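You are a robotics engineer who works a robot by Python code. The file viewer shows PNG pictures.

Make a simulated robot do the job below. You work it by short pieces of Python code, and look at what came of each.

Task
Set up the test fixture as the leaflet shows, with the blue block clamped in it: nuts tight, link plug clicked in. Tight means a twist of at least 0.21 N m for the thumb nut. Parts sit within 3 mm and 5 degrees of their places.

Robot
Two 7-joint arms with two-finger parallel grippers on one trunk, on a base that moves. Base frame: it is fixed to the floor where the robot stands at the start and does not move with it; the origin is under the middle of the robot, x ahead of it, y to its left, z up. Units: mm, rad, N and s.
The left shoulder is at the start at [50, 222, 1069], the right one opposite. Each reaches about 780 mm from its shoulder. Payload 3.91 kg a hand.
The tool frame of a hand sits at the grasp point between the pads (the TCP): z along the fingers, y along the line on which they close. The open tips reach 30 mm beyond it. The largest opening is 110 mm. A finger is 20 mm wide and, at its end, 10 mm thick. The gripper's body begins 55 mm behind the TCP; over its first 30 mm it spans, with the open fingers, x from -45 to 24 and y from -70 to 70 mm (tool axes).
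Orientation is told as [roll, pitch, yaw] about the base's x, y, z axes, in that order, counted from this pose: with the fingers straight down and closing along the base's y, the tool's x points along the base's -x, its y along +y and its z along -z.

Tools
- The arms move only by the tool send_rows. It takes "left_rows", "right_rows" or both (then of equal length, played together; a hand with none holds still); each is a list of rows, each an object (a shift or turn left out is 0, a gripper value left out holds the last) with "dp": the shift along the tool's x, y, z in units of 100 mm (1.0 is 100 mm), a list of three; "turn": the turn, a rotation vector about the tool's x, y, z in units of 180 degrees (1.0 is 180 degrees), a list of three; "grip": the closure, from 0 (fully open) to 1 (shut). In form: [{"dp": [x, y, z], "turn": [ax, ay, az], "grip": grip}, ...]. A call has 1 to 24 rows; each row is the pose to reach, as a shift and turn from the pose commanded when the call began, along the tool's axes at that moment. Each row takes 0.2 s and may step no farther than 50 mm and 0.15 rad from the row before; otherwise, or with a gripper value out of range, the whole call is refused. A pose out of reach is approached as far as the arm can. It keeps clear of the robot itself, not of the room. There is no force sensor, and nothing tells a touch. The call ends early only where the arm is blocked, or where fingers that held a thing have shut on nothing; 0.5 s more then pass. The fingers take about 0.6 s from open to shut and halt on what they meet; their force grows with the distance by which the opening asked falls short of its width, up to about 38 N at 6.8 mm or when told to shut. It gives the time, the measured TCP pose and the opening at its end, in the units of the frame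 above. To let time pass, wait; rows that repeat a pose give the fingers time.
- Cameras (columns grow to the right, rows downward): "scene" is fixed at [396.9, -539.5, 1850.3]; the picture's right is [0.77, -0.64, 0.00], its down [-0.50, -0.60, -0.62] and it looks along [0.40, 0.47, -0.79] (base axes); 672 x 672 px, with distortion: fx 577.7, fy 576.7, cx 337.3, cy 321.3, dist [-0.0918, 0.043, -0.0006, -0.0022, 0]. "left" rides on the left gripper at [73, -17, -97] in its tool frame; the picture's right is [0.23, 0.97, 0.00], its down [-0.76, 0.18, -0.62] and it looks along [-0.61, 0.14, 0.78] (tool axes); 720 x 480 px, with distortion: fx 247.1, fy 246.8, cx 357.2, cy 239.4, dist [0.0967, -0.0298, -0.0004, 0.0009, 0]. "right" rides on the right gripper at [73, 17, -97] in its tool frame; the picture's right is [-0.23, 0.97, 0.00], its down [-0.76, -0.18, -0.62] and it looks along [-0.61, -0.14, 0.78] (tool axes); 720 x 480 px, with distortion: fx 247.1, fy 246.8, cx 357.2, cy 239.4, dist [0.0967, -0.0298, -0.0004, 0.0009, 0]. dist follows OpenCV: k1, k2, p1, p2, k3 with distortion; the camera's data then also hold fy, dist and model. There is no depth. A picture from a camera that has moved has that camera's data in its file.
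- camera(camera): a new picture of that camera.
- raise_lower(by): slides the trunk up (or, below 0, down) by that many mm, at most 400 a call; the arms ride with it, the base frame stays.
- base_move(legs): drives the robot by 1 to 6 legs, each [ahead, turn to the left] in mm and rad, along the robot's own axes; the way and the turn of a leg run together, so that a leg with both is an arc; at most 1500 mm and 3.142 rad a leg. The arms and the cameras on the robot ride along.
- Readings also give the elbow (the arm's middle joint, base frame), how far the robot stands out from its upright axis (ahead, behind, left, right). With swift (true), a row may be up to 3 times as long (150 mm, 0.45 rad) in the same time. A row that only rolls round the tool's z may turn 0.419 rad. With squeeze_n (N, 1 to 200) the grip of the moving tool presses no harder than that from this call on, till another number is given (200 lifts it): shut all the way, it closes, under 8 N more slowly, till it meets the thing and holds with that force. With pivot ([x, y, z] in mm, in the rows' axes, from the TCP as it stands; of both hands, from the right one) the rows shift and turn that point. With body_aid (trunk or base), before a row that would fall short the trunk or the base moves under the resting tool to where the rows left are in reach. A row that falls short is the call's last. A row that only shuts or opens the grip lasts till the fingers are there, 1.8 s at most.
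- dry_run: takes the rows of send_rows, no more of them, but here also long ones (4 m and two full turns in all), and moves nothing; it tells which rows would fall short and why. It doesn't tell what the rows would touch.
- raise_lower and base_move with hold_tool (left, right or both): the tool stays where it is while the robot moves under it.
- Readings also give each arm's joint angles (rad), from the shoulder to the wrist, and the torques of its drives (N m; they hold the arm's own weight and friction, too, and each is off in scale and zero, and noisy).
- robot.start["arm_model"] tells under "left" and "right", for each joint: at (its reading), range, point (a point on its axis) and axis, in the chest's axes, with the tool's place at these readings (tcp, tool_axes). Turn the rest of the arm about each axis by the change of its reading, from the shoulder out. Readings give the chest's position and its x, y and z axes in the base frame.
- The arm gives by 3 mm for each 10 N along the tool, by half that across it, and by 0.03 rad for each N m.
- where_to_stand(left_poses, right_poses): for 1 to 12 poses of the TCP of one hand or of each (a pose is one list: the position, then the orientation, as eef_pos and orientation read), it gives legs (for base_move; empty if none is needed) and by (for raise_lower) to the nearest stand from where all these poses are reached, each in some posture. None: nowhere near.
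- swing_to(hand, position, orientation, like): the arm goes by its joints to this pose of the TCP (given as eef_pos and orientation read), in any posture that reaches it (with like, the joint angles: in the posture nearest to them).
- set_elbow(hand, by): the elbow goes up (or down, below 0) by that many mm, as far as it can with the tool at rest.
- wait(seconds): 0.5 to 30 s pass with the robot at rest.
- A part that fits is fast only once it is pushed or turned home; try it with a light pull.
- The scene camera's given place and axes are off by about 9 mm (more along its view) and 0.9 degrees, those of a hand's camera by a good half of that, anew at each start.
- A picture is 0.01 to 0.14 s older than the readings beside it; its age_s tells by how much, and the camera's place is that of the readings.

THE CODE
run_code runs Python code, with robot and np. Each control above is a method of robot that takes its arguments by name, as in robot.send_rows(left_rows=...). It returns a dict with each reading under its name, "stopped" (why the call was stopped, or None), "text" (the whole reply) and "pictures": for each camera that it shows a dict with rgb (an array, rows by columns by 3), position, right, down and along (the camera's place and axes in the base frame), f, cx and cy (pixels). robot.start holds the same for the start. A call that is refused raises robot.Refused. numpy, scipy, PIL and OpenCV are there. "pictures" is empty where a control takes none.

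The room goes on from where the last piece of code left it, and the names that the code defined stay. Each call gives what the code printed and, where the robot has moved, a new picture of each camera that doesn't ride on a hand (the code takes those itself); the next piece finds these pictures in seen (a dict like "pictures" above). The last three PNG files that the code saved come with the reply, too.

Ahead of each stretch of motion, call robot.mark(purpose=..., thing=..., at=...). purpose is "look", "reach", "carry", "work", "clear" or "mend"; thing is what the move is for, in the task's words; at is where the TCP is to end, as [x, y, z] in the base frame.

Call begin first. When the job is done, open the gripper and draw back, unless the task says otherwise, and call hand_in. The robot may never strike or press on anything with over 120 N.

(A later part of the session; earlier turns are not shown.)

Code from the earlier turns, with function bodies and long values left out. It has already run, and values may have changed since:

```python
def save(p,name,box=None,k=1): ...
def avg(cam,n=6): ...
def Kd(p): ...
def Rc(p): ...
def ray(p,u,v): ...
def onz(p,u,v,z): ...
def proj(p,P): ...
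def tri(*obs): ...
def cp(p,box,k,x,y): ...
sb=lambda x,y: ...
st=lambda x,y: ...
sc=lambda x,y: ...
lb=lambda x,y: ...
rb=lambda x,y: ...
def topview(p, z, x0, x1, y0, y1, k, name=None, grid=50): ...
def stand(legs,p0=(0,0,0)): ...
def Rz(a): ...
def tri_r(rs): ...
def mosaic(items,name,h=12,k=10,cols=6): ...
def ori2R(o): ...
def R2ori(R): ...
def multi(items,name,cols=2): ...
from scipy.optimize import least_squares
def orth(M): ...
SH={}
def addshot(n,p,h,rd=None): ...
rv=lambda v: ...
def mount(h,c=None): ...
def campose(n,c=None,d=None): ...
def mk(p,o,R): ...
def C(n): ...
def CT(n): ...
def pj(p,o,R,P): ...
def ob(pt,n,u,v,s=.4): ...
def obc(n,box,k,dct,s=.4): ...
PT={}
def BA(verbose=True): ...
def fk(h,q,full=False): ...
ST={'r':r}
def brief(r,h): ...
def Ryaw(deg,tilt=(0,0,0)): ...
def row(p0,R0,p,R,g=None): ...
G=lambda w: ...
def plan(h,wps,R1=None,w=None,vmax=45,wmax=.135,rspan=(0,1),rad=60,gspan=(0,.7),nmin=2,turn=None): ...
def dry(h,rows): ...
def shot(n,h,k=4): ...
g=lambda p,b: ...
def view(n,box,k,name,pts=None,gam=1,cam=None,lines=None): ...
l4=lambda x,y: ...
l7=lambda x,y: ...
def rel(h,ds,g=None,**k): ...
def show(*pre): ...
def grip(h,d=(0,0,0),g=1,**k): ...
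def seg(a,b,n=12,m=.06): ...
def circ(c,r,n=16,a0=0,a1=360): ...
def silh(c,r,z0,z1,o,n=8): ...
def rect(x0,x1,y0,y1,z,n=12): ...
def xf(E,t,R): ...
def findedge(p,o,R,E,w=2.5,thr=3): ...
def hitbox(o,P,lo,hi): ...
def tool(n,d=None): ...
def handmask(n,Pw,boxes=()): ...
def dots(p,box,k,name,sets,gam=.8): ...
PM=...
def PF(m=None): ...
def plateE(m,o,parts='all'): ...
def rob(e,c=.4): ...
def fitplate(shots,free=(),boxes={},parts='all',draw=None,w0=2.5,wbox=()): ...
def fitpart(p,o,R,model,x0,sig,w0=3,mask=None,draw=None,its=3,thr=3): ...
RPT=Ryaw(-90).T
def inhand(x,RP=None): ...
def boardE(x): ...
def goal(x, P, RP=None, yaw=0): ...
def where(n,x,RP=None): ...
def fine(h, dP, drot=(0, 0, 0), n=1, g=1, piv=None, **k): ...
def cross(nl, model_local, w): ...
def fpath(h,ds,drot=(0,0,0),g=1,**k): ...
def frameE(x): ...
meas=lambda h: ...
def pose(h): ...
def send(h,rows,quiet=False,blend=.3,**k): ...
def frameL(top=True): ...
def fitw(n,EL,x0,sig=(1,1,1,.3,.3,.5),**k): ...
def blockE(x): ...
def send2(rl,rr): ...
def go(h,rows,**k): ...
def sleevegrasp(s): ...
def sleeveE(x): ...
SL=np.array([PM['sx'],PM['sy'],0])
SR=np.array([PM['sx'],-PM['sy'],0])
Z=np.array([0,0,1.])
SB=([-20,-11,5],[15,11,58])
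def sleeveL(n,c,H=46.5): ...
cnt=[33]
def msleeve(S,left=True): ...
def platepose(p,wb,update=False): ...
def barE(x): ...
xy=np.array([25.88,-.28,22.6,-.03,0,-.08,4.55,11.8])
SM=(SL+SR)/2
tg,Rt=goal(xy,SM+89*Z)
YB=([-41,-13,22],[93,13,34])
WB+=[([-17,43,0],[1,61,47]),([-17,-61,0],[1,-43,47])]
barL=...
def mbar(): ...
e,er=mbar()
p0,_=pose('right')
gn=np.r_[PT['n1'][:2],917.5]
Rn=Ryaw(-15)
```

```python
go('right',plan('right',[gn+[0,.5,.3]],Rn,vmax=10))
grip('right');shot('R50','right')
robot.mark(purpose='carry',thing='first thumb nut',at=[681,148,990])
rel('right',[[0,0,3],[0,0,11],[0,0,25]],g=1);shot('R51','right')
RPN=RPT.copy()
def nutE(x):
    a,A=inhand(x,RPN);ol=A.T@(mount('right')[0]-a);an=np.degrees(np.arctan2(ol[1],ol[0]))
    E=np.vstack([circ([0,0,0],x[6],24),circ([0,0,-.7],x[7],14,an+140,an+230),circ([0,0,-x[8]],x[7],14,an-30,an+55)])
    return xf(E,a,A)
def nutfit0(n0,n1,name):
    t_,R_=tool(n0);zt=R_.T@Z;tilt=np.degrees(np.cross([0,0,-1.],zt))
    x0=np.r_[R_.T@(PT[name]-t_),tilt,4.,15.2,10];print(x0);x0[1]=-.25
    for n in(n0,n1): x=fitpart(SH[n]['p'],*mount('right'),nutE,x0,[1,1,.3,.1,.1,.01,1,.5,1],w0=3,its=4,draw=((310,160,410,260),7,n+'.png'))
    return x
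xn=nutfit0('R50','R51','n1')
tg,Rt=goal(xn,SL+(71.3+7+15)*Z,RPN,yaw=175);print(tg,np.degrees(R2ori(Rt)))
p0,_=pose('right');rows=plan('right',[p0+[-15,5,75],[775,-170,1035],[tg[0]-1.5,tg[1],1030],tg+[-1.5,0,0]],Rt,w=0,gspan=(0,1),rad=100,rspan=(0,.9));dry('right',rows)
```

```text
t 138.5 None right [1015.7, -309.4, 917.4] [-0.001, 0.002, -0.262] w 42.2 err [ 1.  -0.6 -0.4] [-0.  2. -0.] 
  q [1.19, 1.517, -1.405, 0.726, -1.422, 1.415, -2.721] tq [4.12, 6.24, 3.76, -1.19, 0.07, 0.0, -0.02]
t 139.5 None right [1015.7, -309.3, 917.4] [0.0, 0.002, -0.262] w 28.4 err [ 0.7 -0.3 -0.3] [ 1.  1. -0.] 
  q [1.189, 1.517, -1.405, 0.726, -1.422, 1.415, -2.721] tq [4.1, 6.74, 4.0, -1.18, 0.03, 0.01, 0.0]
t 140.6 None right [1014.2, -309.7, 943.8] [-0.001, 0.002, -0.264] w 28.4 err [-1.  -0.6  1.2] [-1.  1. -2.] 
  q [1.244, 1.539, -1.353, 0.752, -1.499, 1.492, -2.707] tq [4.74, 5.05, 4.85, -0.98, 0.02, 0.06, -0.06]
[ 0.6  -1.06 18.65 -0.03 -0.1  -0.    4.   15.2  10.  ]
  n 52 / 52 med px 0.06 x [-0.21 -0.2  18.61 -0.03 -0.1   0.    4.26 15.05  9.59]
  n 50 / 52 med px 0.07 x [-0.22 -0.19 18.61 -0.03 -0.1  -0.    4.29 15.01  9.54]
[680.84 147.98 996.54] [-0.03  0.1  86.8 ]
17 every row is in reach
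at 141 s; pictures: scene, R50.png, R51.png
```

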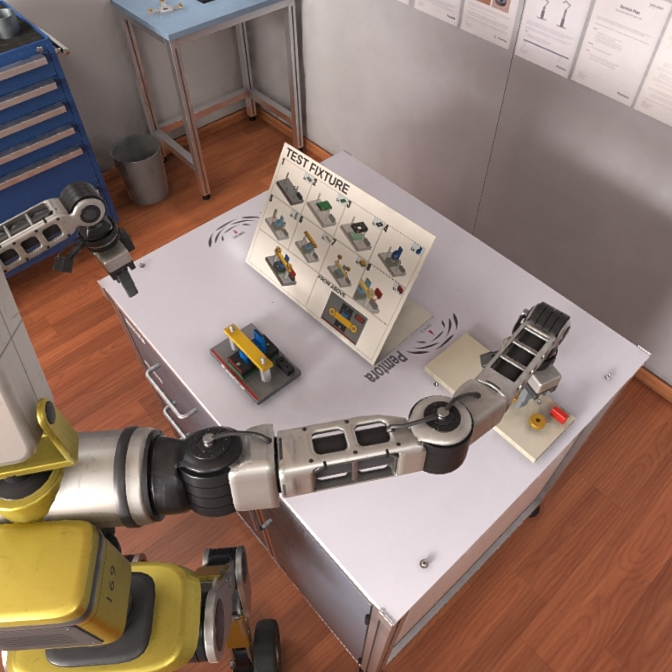

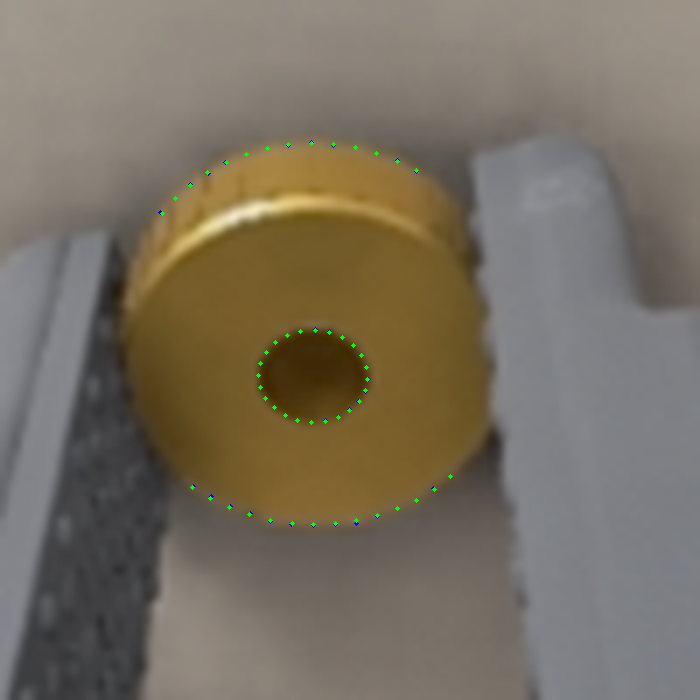

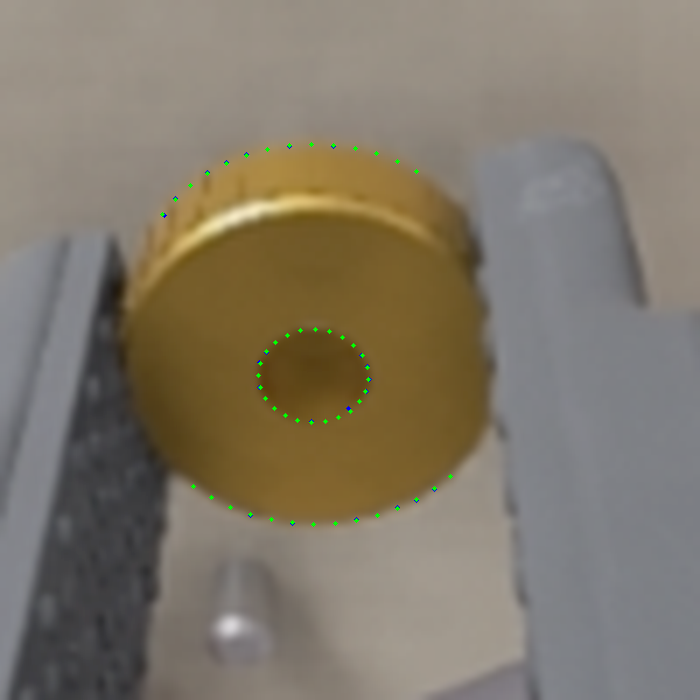

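```python
tg,Rt=goal(xn,SL+(71.3+7+15)*Z,RPN,yaw=182)
go('right',plan('right',[p0+[-15,5,75],[775,-170,1035],[tg[0]-1,tg[1],1030],tg+[-1,0,0]],Rt,w=0,gspan=(0,1),rad=100,rspan=(0,.9)))
NB=([-16,-16,18],[16,16,34]);WB+=[([-20.5,-66.5,46],[4.5,66.5,57.5])]
def nutL(n,c):
    tp,Rp=PF();ol=Rp.T@(campose(n)[0]-tp)-c;an=np.degrees(np.arctan2(ol[1],ol[0]))
    return np.vstack([circ([0,0,-9.6],15,24,an-85,an+85),circ([0,0,-.7],15,24,an+95,an+265),circ([0,0,0],4.25,12)])
def mnut(S,held=True,pics=True):
    n='R%d'%cnt[0];nl='L%d'%cnt[0];cnt[0]+=1;shot(n,'right');shot(nl,'left')
    fitplate([n],boxes={n:[NB]},wbox=WB,draw=(n,(180,0,560,310),3.3,'a.png') if pics else None)
    x=fitpart(SH[n]['p'],*mount('right'),nutE,xn,[2,2,2,1,1,.01,.3,.02,.2],w0=3,its=4);w=where(n,xn,RPN)
    t_,R_=tool(n);ax=PF()[1].T@R_@inhand(xn,RPN)[1]@Z;print(n,'RIGHT top',w[0]-S,'axis deg',np.degrees(ax[:2]))
    fitplate([nl],wbox=WB);tp,Rp=PF()
    if pics: dots(SH[nl]['p'],(0,130,230,300),5,'b.png',[(pj(SH[nl]['p'],*campose(nl),xf(xf(nutL(nl,w[0]),w[0],np.eye(3)),tp,Rp)[:,:3]),(0,255,0))])
    return w[0]-S
cnt[0]=52;e=mnut(SL)
```

```text
t 144.5 None right [678.6, 148.8, 996.5] [-0.002, 0.003, 1.632] w 28.4 err [-1.3  0.8 -0. ] [-1. -1. -5.] 
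  q [1.435, 0.789, -1.302, 1.763, -1.634, 1.759, -2.855] tq [11.54, 1.19, 6.45, 0.35, 0.13, -0.08, -0.03]
R52 20 med px 0.13 [ 0.43 -0.21 -0.18 -0.19 -0.22  0.14]
  n 48 / 52 med px 0.05 x [-0.1  -0.17 18.38 -0.03 -0.13 -0.    4.25 15.01  9.54]
R52 RIGHT top [-1.3   0.23 93.13] axis deg [-0.1   0.08]
L52 77 med px 0.21 [-0.48 -0.62  0.08 -0.47  0.12 -1.  ]
at 145 s; pictures: scene, a.png, b.png
```

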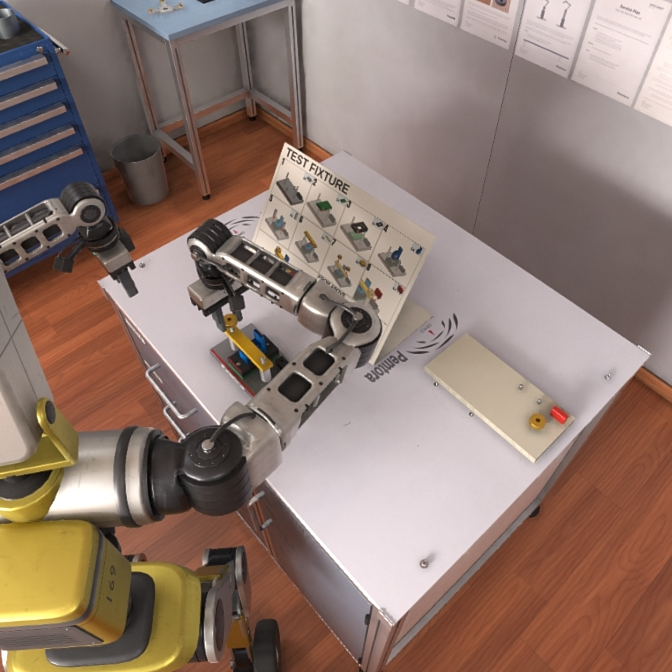

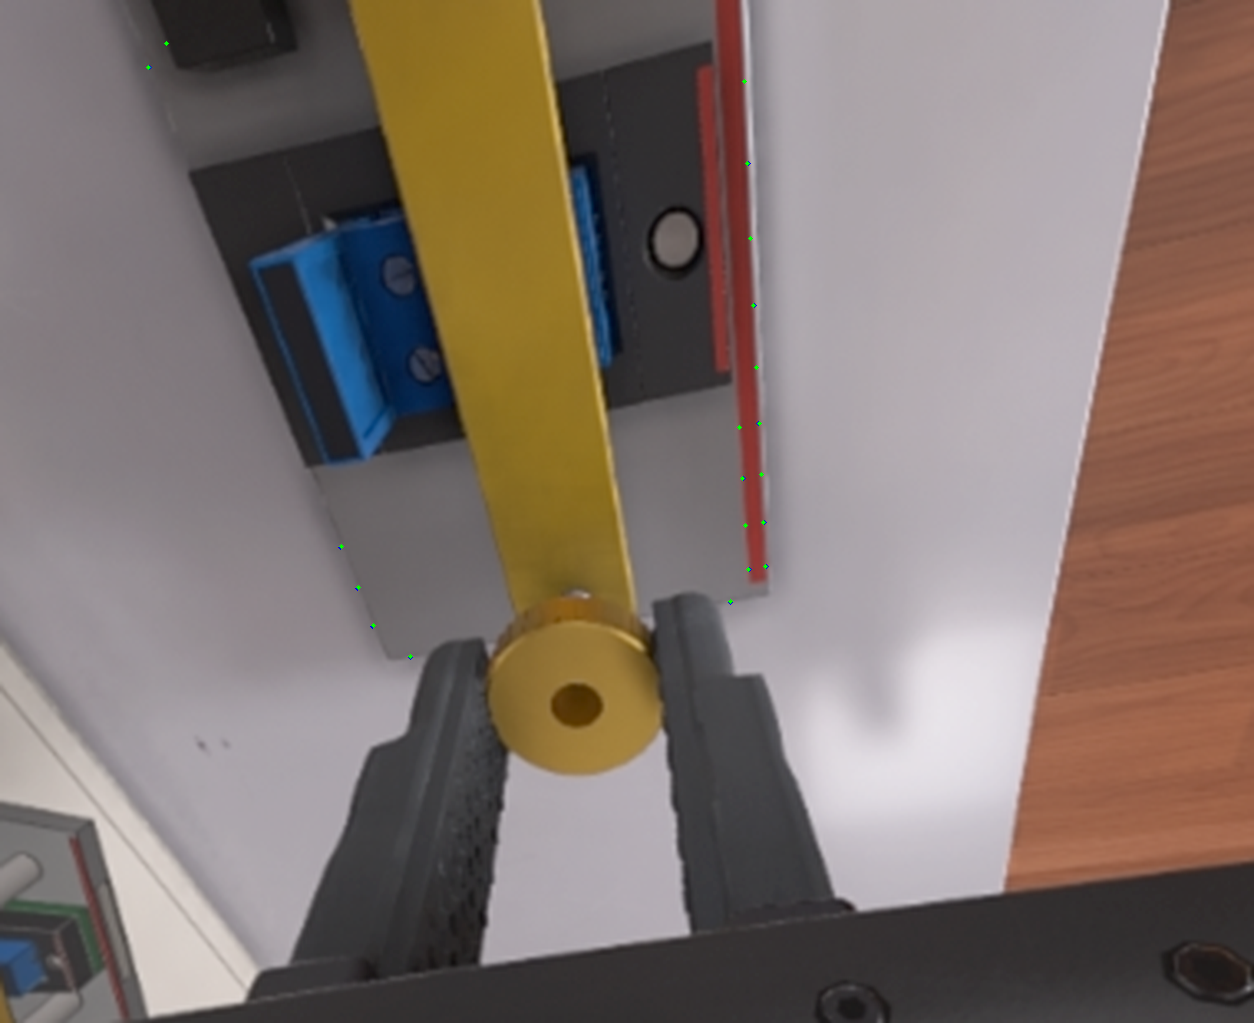

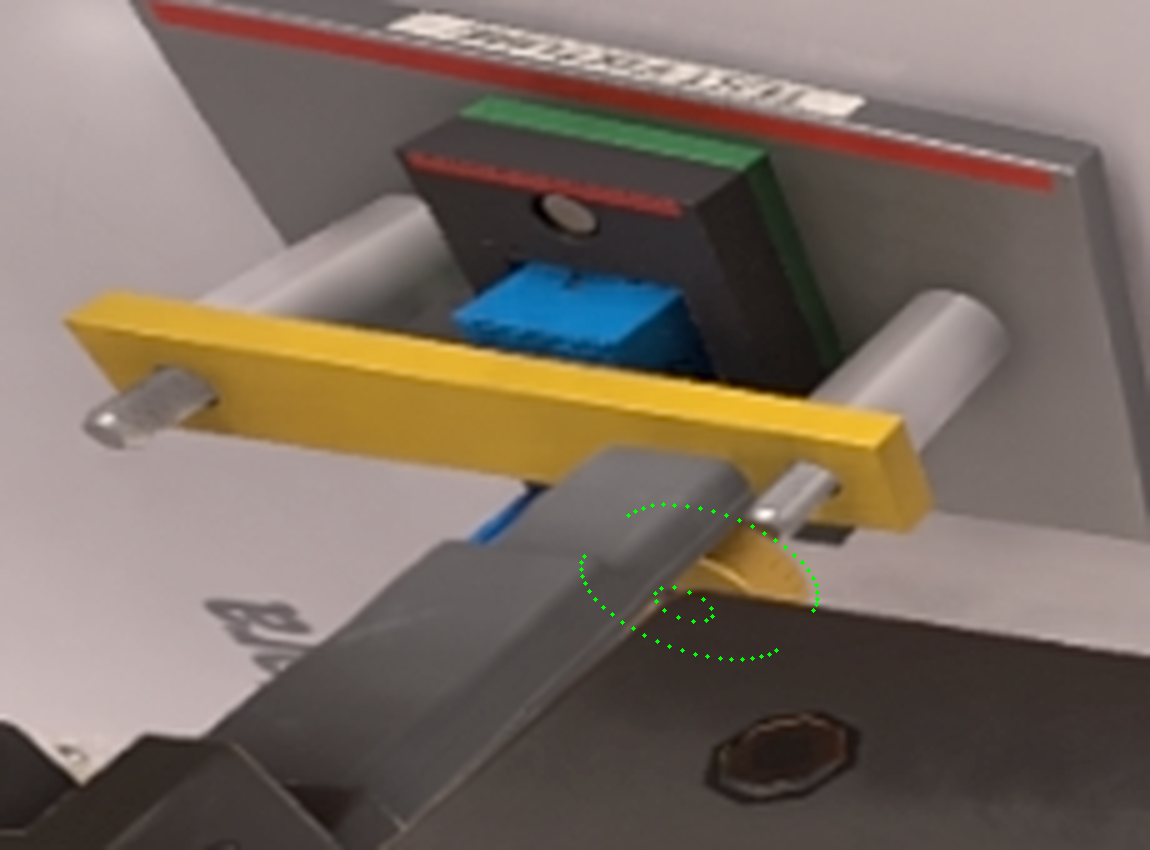

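```python
plateE0=plateE
PM.update(fx=.4,fy=-.1,fz=24.4,fa=-.15,bx0=16.7,bx1=22.9,by=0.,bz=73.,ba=0.)
def plateE(m,o,parts='all'):
    E=plateE0(m,o,parts)
    if parts!='all':return E
    F=xf(np.vstack([rect(-45.8,45.8,-24.6,24.6,0,14),circ([-37,0,0],5.3,12),circ([37,0,0],3.25,10)]),np.array([m['fx'],m['fy'],m['fz']]),Rz(np.radians(m['fa'])))
    B=xf(rect(m['bx0'],m['bx1'],-13.2,13.2,0,6),np.array([0,m['by'],m['bz']]),Rz(np.radians(m['ba'])))
    return np.vstack([E,xf(F,*PF(m))])
WB=[([-46,-25,0],[46.5,25,24]),([-24,-14.5,0],[24,14.5,50]),([15,-14.5,0],[24,14.5,74]),([-18,42,0],[2,62,47]),([-18,-62,0],[2,-42,47]),([-21,-67,46],[5,67,57.5])]
bx={n:[SB] for n in('R32','R33','R34','R39','R40','R41','R42')};bx.update({n:[YB] for n in('R46','R47','R48')})
fitplate(list(bx)+['L24'],free=['fx','fy','fz','fa'],boxes=bx,wbox=WB[:3]);print([round(PM[k],2) for k in('fx','fy','fz','fa')])
fitplate(['R52'],boxes={'R52':[NB]},wbox=WB,draw=('R52',(180,0,560,310),3.3,'a.png'));print(where('R52',xn,RPN)[0]-SL)
```

```text
R32 52 med px 0.18 [ 0.11  0.27 -0.32  0.21 -0.23  0.04]
R33 56 med px 0.14 [ 0.24  0.21 -0.08  0.17 -0.26 -0.01]
R34 59 med px 0.17 [-0.07  0.1   0.02  0.03 -0.08 -0.1 ]
R39 117 med px 0.19 [ 0.14 -0.09 -0.68 -0.29 -0.3  -0.39]
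R40 113 med px 0.19 [ 0.33 -0.5   0.09 -0.36 -0.26 -0.25]
R41 110 med px 0.18 [-0.51 -0.01 -0.43 -0.22  0.16  0.01]
R42 124 med px 0.19 [ 0.63 -0.94 -0.38 -0.37 -0.17 -0.85]
R46 103 med px 0.17 [ 1.2   0.48 -0.79  0.15 -0.44 -0.09]
R47 95 med px 0.13 [ 0.67  0.09 -0.61  0.11 -0.28 -0.34]
R48 141 med px 0.17 [ 0.04  0.27 -0.32 -0.25  0.85 -0.61]
L24 173 med px 0.25 [-0.2  -0.79  0.47 -0.66  0.15 -0.77]
[0.28, 0.34, 24.85, -0.31]
R52 62 med px 0.13 [ 0.58 -0.44  0.01 -0.31 -0.2   0.37]
[-1.16 -0.01 93.32]
at 145 s; pictures: a.png
```

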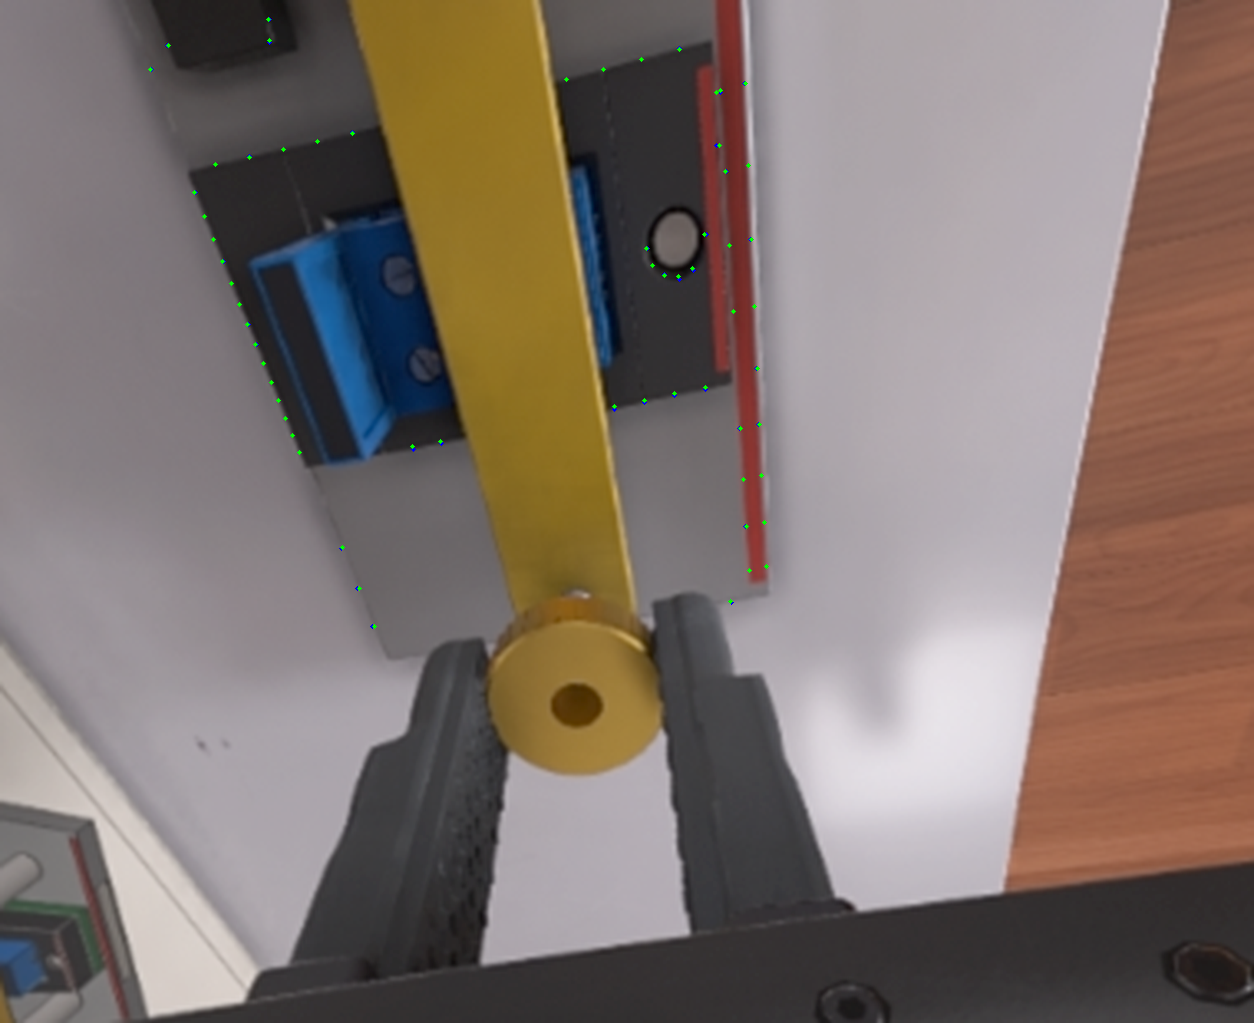

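```python
fpath('right',[[1,0,-3],[1,0,-5.3]]);e=mnut(SL,pics=False)
if np.hypot(*e[:2])<1.2:
    c_=[-e[0]-.1,-e[1]+.1];fpath('right',[c_+[-d] for d in(1,2.5,4,5.5)]);e=mnut(SL)
```

```text
t 145.2 None right [679.5, 148.9, 990.9] [-0.002, 0.003, 1.632] w 28.4 err [-1.   0.7 -0.3] [-1. -1. -4.] 
  q [1.424, 0.791, -1.307, 1.765, -1.642, 1.749, -2.857] tq [11.13, 0.23, 6.46, 0.45, 0.0, -0.01, 0.05]
R53 48 med px 0.14 [0.15 0.53 0.11 0.16 0.03 0.17]
  n 47 / 52 med px 0.05 x [ 0.01 -0.13 18.2  -0.04 -0.01 -0.    4.22 15.01  9.57]
R53 RIGHT top [-0.71  1.24 87.81] axis deg [-0.04  0.06]
L53 105 med px 0.26 [-0.39 -0.65  0.43 -0.55  0.11 -0.83]
at 145 s; pictures: scene
```

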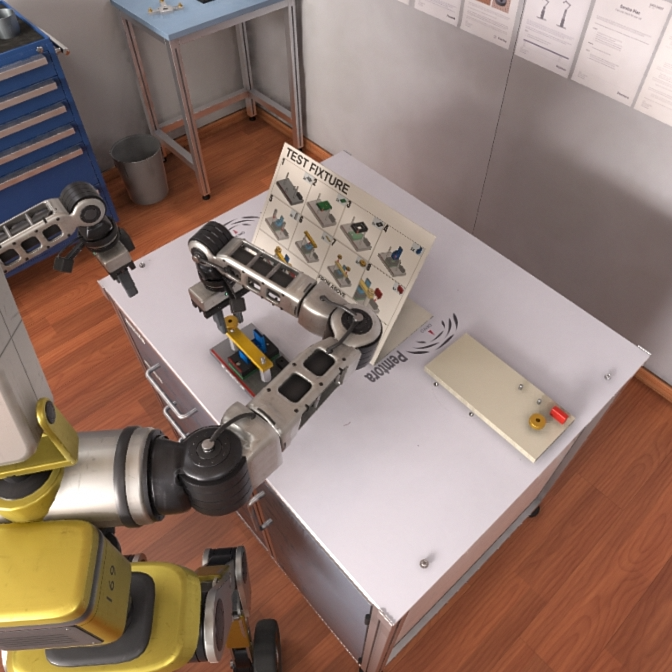

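```python
c_=[.6,-1.0];fpath('right',[c_+[-d] for d in(.3,2,3.7,5.5)]);e=mnut(SL)
```

```text
t 146.4 None right [679.7, 149.5, 985.6] [-0.002, -0.004, 1.635] w 28.4 err [-1.1  2.  -0. ] [ 6. -0.  0.] 
  q [1.412, 0.798, -1.311, 1.77, -1.655, 1.733, -2.861] tq [11.37, 0.69, 5.59, 0.1, 0.31, 0.71, 0.01]
R54 53 med px 0.21 [ 0.84  0.19 -0.16  0.11 -0.13  0.41]
  n 50 / 52 med px 0.06 x [-0.01 -0.12 18.23 -0.   -0.02 -0.    4.17 15.01  9.57]
R54 RIGHT top [ 0.1   1.75 81.96] axis deg [-0.02 -0.31]
L54 103 med px 0.27 [-0.35 -0.38  0.1  -0.21  0.28 -0.58]
at 146 s; pictures: scene, a.png, b.png
```

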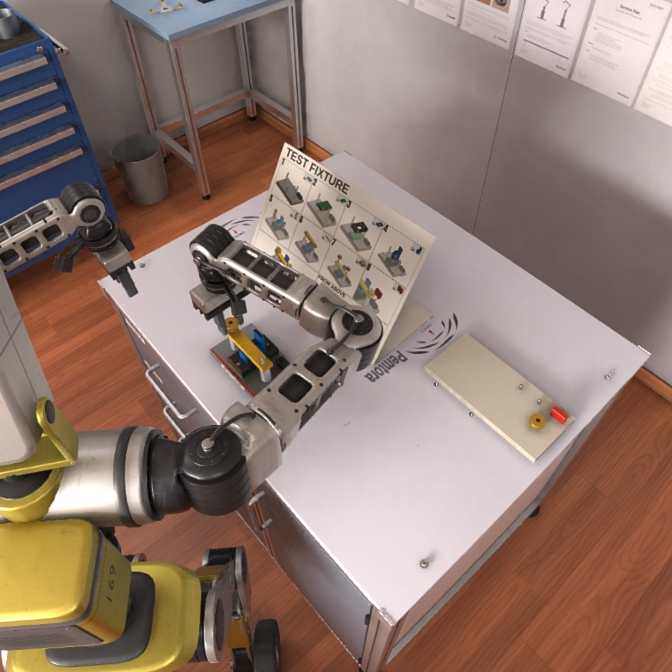

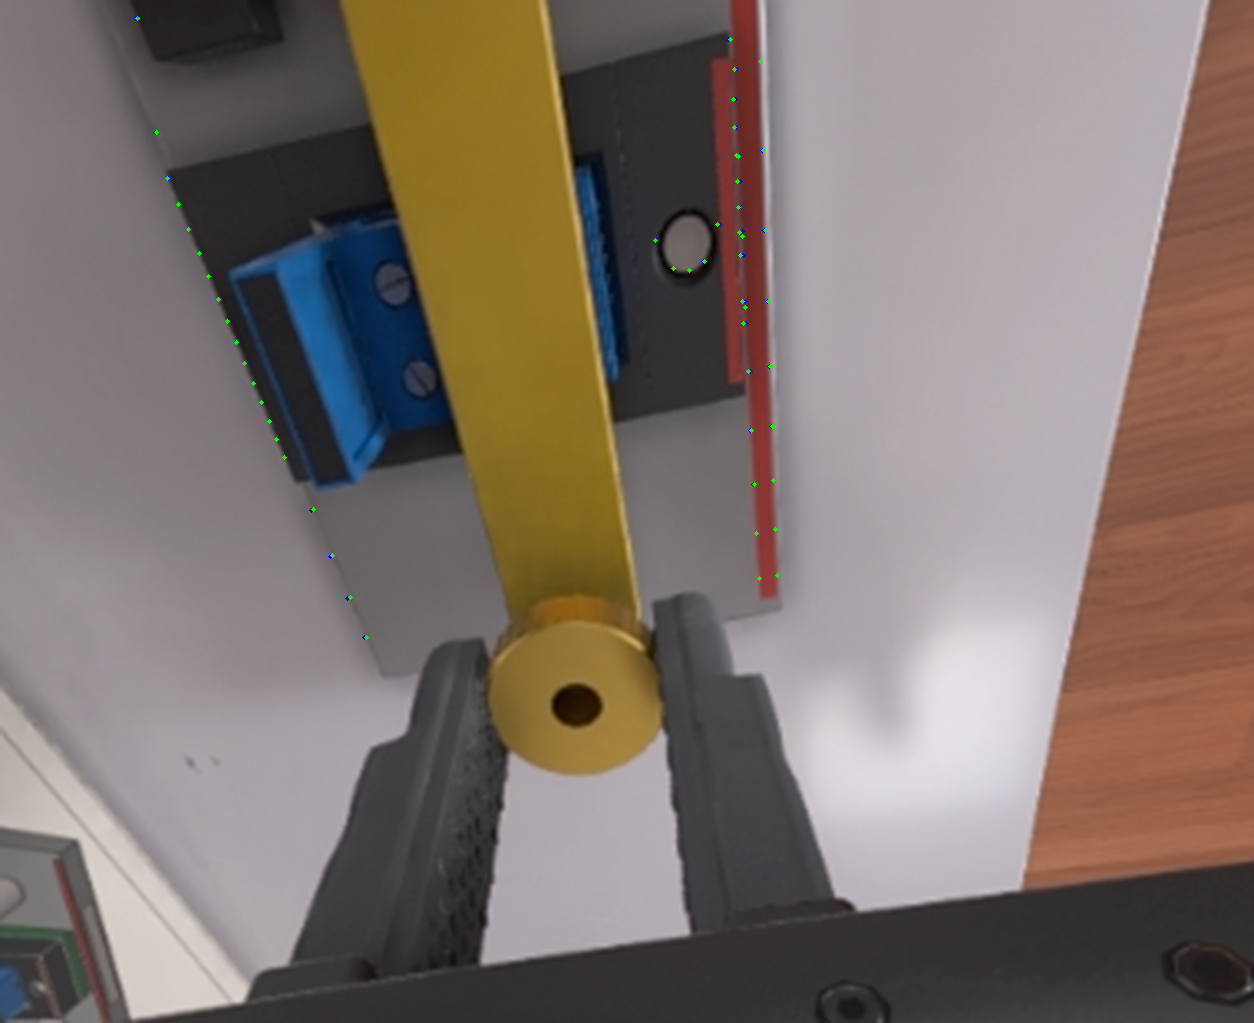

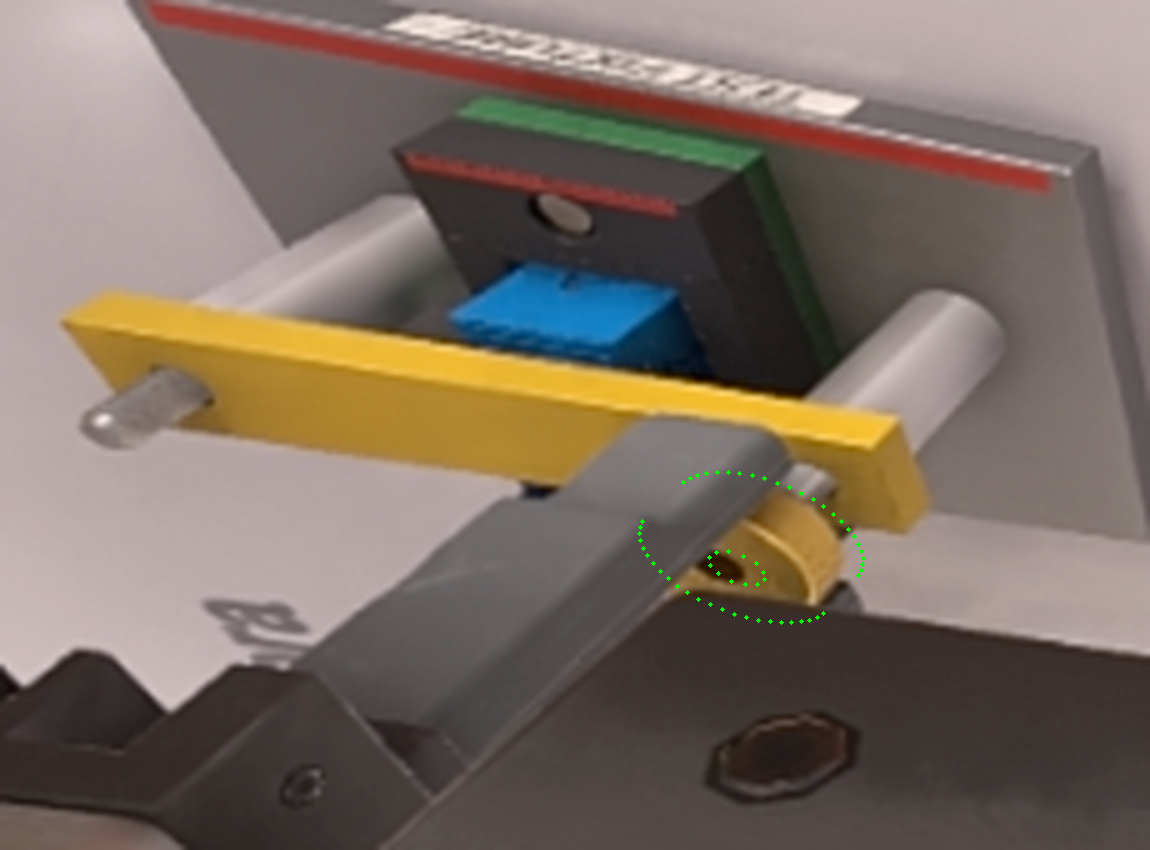

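```python
def fitcam(n,boxes=(),w0=6,sig=(2,2,2,.003,.003,.003),draw=None):
    sc6=np.array([1,1,1,.001,.001,.001]);x=np.zeros(6);t_,R_=PF()
    for it,(w,c) in enumerate(((w0,3),(4,2),(2.5,1),(1.5,.4),(1.5,.4))):
        SH[n]['d']=x*sc6;o,R=campose(n);E=plateE(PM,o);uv,nn,ok=findedge(SH[n]['p'],o,R,E,w);ok&=handmask(n,E[:,:3],boxes)
        El=(E[:,:3]-t_)@R_
        for b in WB+[([PM['kx']-9,PM['ky']-19.5,0],[PM['kx']+9,PM['ky']+19.5,PM['kh']-.5])]: ok&=~hitbox(R_.T@(o-t_),El,*b)
        if it<2: ok&=El[:,0]>-44
        f=lambda x:np.r_[rob(((pj(SH[n]['p'],*campose(n,None,x*sc6),E[:,:3])-uv)*nn).sum(1)[ok],c)/.6,x*sc6/sig]
        x=least_squares(f,x).x
    SH[n]['d']=x*sc6;print(n,ok.sum(),'med',np.round(np.median(np.abs(f(x)[:-6]))*.6,2),x)
    if draw: dots(SH[n]['p'],*draw,[(uv[ok],(0,0,255)),(pj(SH[n]['p'],*campose(n),E[:,:3])[ok],(0,255,0))])
for i in(52,53,54):
    n='R%d'%i;nl='L%d'%i;fitcam(n,[NB],draw=((180,0,560,310),3.3,'a.png'));w=where(n,xn,RPN);print(w[0]-SL)
    print('LEFT',fitw(nl,nutL(nl,w[0])[list(range(0,10))+list(range(42,60))],np.r_[w[0],0,0,0],(1,1,1,.1,.1,.01),w0=3,draw=((120,200,200,270),12,'b.png'))[:3]-SL)
```

```text
R52 70 med 0.22 [ 0.89 -0.48 -0.39 -0.55  2.06  1.93]
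[-0.89 -0.07 92.92]
  n 11 / 28 med px 0.07 x [-9.42 51.04 93.32 -0.    0.    0.  ]
LEFT [-1.4  -1.14 93.32]
R53 75 med 0.27 [ 0.73 -1.2  -0.79 -0.31  2.94  2.49]
[-0.25 -0.51 86.91]
  n 15 / 28 med px 0.15 x [-8.74 50.41 87.59  0.    0.    0.  ]
LEFT [-0.72 -1.76 87.59]
R54 69 med 0.23 [ 1.21 -1.73 -0.83 -0.52  1.97  2.68]
[ 0.37 -0.19 81.29]
  n 19 / 28 med px 0.13 x [-8.13 50.59 81.89  0.    0.    0.  ]
LEFT [-0.11 -1.58 81.89]
at 146 s; pictures: a.png, b.png
```

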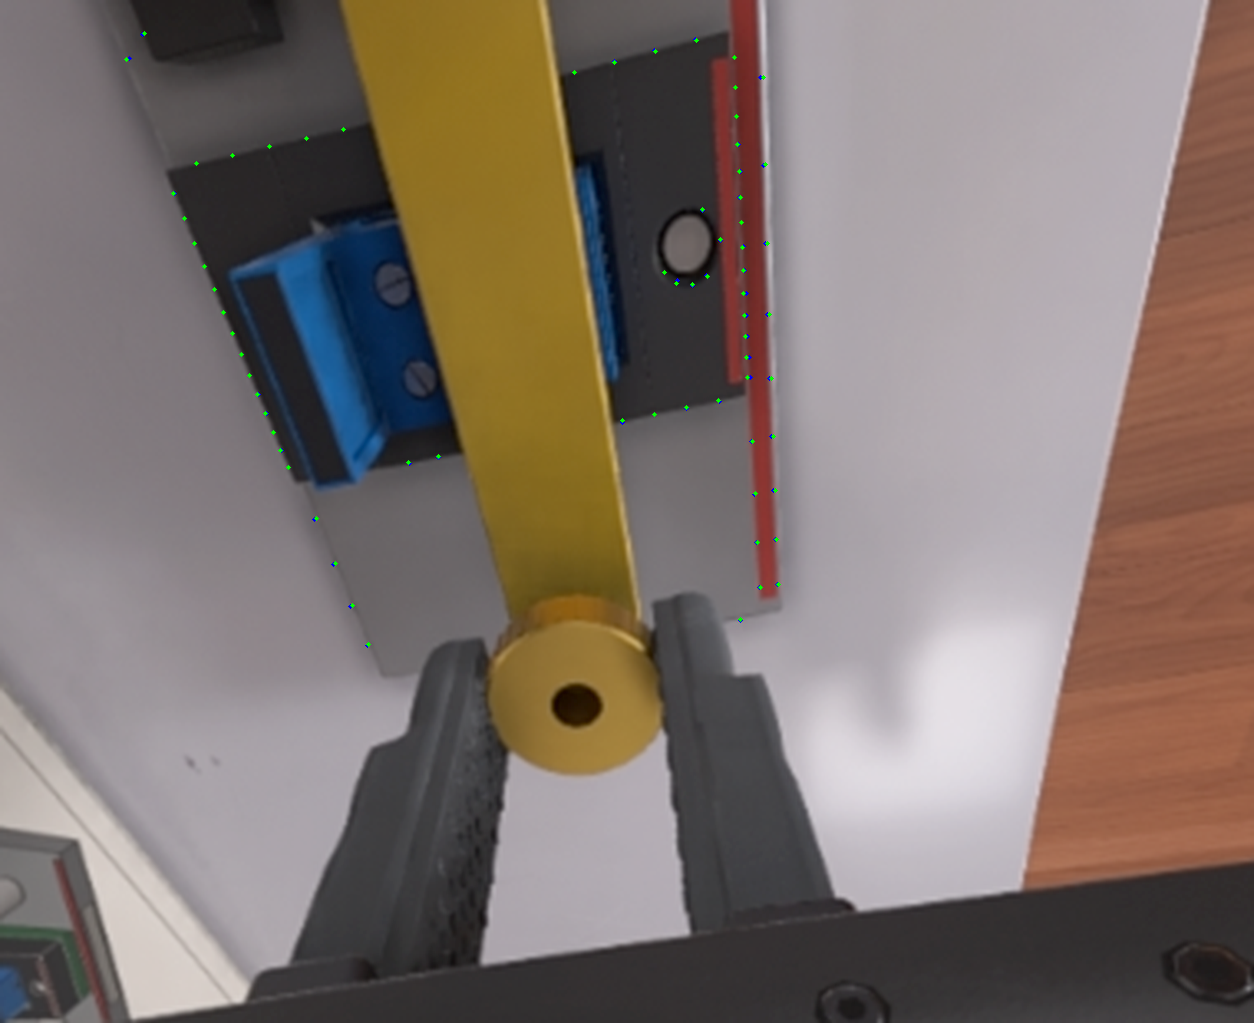

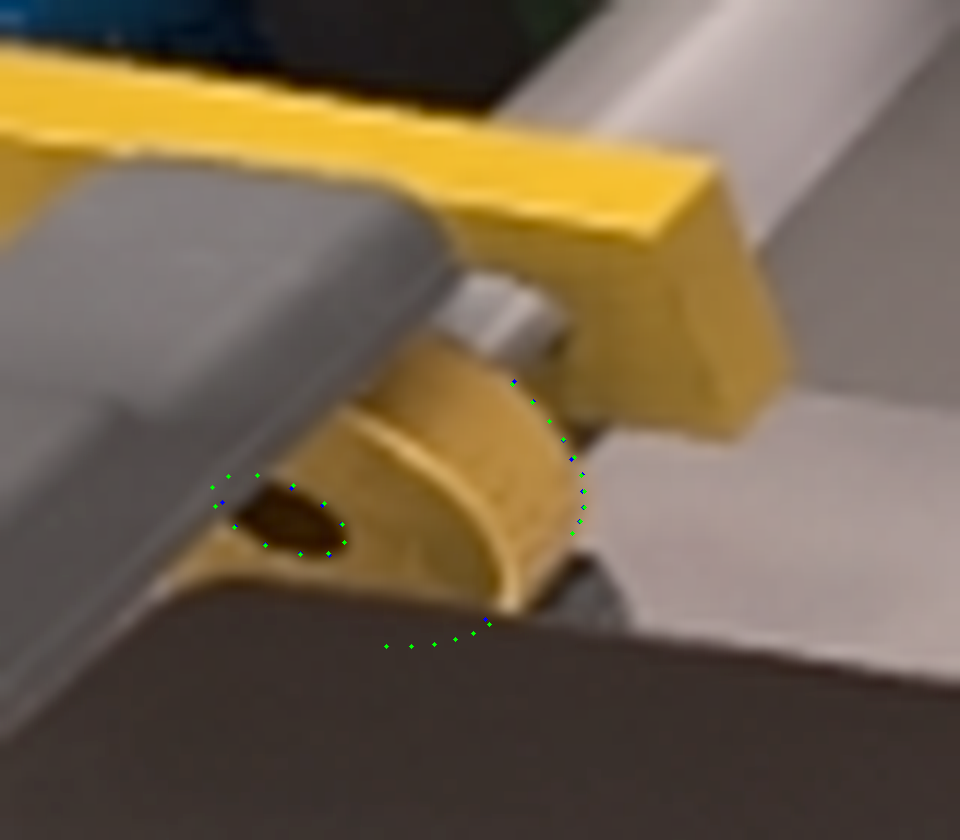

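```python
print(robot.camera(camera='right').keys())
def Jac(h,r,off=25):
    P,Rt,ps,ax=fk(h,r[h+'_joint angles'],True);Ch=np.array(r['chest axes']).T;P=P+Rt[:,2]*off
    return np.hstack([np.cross(ax,P-ps)@Ch.T,ax@Ch.T])
SIG=np.array([.4,.45,.25,.25,.07,.07,.05])
def force(r,r0,h='right',off=25):
    dt=np.array(r[h+'_joint torques'])-np.mean([q[h+'_joint torques'] for q in r0],0);J=Jac(h,r,off)[:,[0,1,2,5]]
    return np.linalg.lstsq(J/SIG[:,None]*[1e-3,1e-3,1e-3,1],dt/SIG,rcond=None)[0]  # wrench applied by the hand
free=[SH['R52']['rd'],SH['R53']['rd']]
print(force(ST['r'],free))
def screwrows(ang,dz=0,n=None,g=1,d0=(0,0,0),step=.40):
    n=n or int(np.ceil(abs(ang)/step));_,R0=pose('right');rows=[]
    for i in range(1,n+1):
        a=ang*i/n;a=(a+np.pi)%(2*np.pi)-np.pi
        rows.append(dict(dp=(R0.T@(np.array(d0)+[0,0,dz*i/n])/100).tolist(),turn=[0,0,a/np.pi],grip=g))
    return rows
dry('right',screwrows(5.7,-1.2))
```

```text
dict_keys(['stopped', 'text', 'taken', 'pictures'])
[ 0.16 -3.56  0.05 -0.  ]
15 right hand would fall short: row 9, 10, 11, 12, 13, 14, 15 (row 9: joint 7 at its end (1 is at the shoulder); short by 1.0 mm and 2.705 rad; another posture of the arm reaches the last pose; with body_aid the robot looks for a place from which the rows are in reach)
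at 146 s; pictures: scene
```

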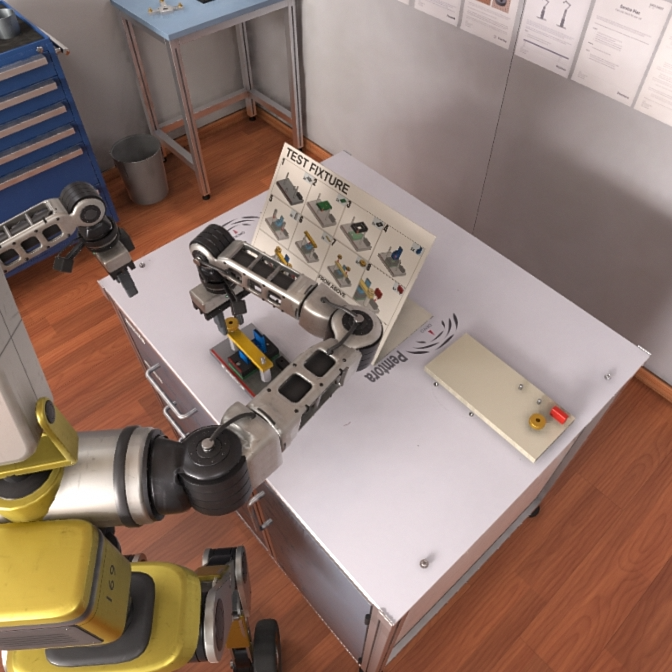

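```python
def screwrows(ang,dz=0,n=None,g=1,d0=(0,0,0),step=.40):
    n=n or int(np.ceil(abs(ang)/step));_,R0=pose('right')
    return [dict(dp=(R0.T@(np.array(d0)+[0,0,dz*i/n])/100).tolist(),turn=[0,0,ang*i/n/np.pi],grip=g) for i in range(1,n+1)]
dry('right',screwrows(5.7,-1.2))
def mnut(S,pics=False):
    n='R%d'%cnt[0];nl='L%d'%cnt[0];cnt[0]+=1;shot(n,'right');shot(nl,'left')
    fitcam(n,[NB],draw=((180,0,560,310),3.3,'a.png') if pics else None)
    x=fitpart(SH[n]['p'],*mount('right'),nutE,xn,[2,2,2,1,1,.01,.3,.02,.2],w0=4,its=4);w=where(n,xn,RPN)
    t_,R_=tool(n);ax=-PF()[1].T@R_[:,2];print(n,'RIGHT top',w[0]-S,'free fit',where(n,x,RPN)[0]-S,'tool axis deg',np.degrees(ax[:2]),'F',force(ST['r'],free))
    if pics: save(SH[nl]['p'],'b.png',(0,130,230,300),5)
    return w[0]-S
fpath('right',[[-.1,.9,-1.2],[-.1,.9,-2.5]]);e=mnut(SL)
```

```text
15 every row is in reach
t 147.0 None right [681.6, 148.4, 982.8] [-0.003, 0.002, 1.634] w 28.4 err [ 1.2 -0.6 -0.3] [-1. -2. -1.] 
  q [1.41, 0.792, -1.314, 1.763, -1.656, 1.733, -2.862] tq [11.4, 0.69, 6.15, 0.4, 0.07, 0.14, -0.02]
R55 74 med 0.23 [ 0.02 -0.33 -0.89 -0.36  3.    1.94]
  n 51 / 52 med px 0.06 x [-0.04 -0.14 18.28 -0.09 -0.12 -0.    4.18 15.01  9.57]
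R55 RIGHT top [ 0.31 -0.15 79.05] free fit [ 0.27 -0.33 79.38] tool axis deg [0.01 0.14] F [ 0.26 -0.79 -0.15  0.03]
at 147 s; pictures: scene
```

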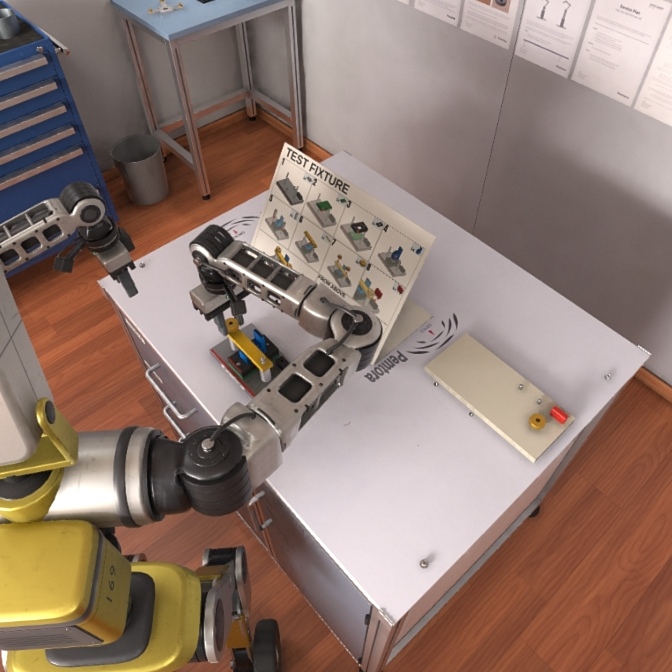

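```python
fpath('right',[[0,.15,-1.5],[0,.15,-3]]);e=mnut(SL,True)
```

```text
t 147.8 None right [680.1, 149.4, 980.6] [-0.001, 0.002, 1.634] w 28.4 err [-0.6  0.5  0.6] [-1.  1. -0.] 
  q [1.405, 0.792, -1.316, 1.761, -1.66, 1.726, -2.864] tq [11.68, 0.86, 6.25, 0.15, 0.04, 0.26, 0.0]
R56 65 med 0.19 [ 0.99 -0.88 -1.01 -0.16  2.12  1.81]
  n 50 / 52 med px 0.05 x [-0.04 -0.15 18.38 -0.03 -0.3   0.    4.19 15.01  9.55]
R56 RIGHT top [ 0.4   0.42 76.22] free fit [ 0.37  0.24 76.46] tool axis deg [0.13 0.12] F [ 0.62 -1.24  0.48  0.01]
at 148 s; pictures: scene, a.png, b.png
```

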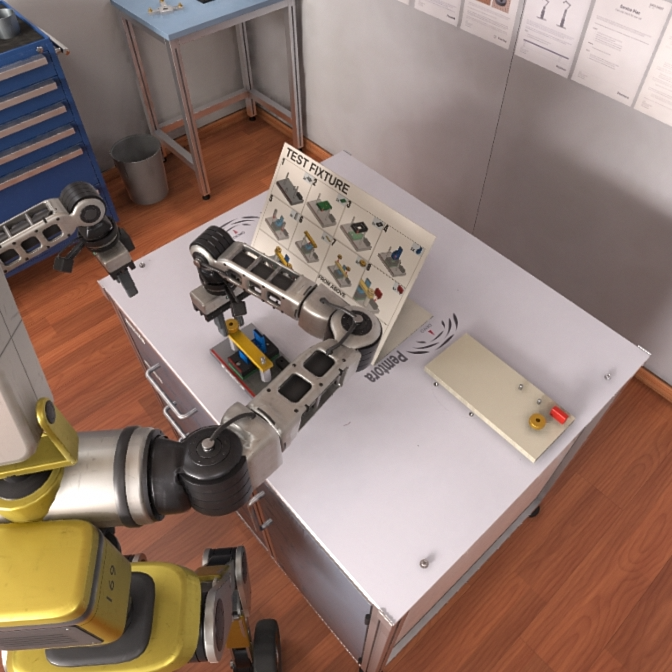

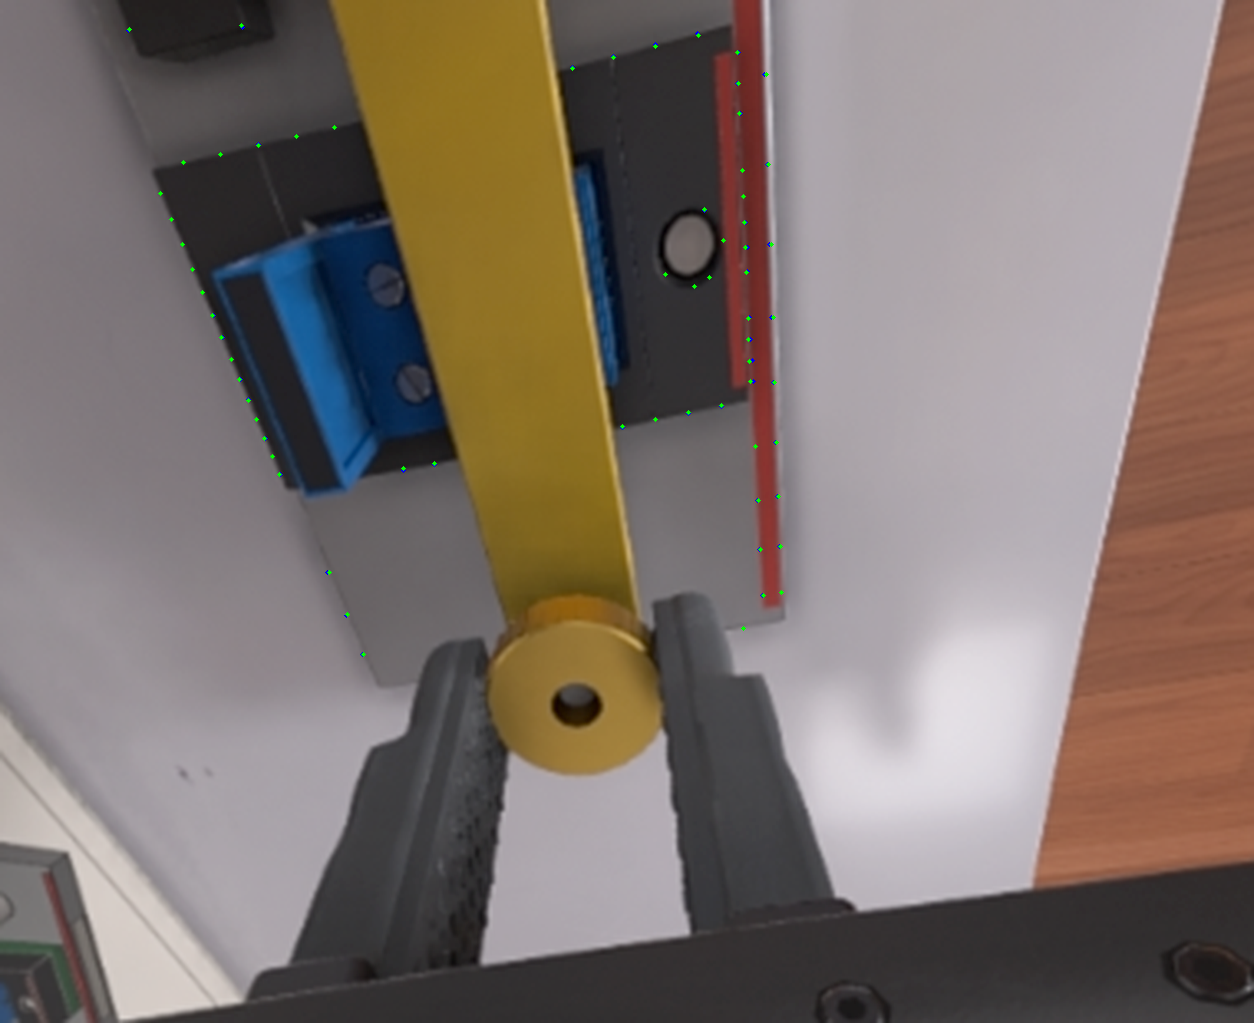

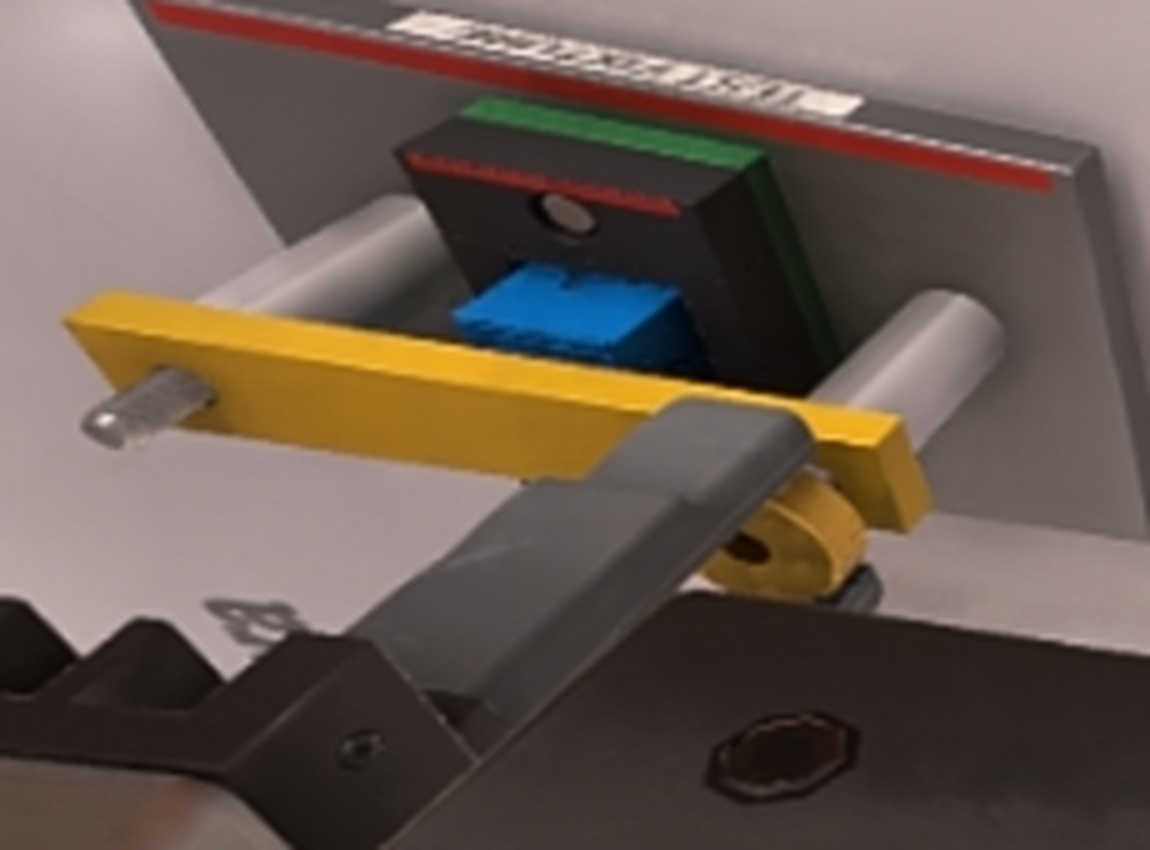

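```python
fpath('right',[[-.1,.15,-1.6],[-.1,.15,-3.2]]);e=mnut(SL)
```

```text
t 148.3 None right [680.1, 149.4, 980.6] [-0.001, 0.0, 1.634] w 28.4 err [-0.3  0.2  3.6] [ 1.  1. -0.] 
  q [1.403, 0.792, -1.316, 1.761, -1.662, 1.724, -2.866] tq [9.21, 1.15, 4.61, -0.51, -0.28, 0.19, -0.1]
R57 67 med 0.21 [ 1.04 -0.89 -1.04 -0.31  2.13  1.93]
  n 51 / 52 med px 0.06 x [-0.04 -0.14 18.38 -0.07 -0.32 -0.    4.18 15.01  9.55]
R57 RIGHT top [ 0.42  0.4  76.2 ] free fit [ 0.38  0.23 76.43] tool axis deg [0.12 0.03] F [ 2.06 -0.38 -5.88  0.1 ]
at 148 s; pictures: scene
```

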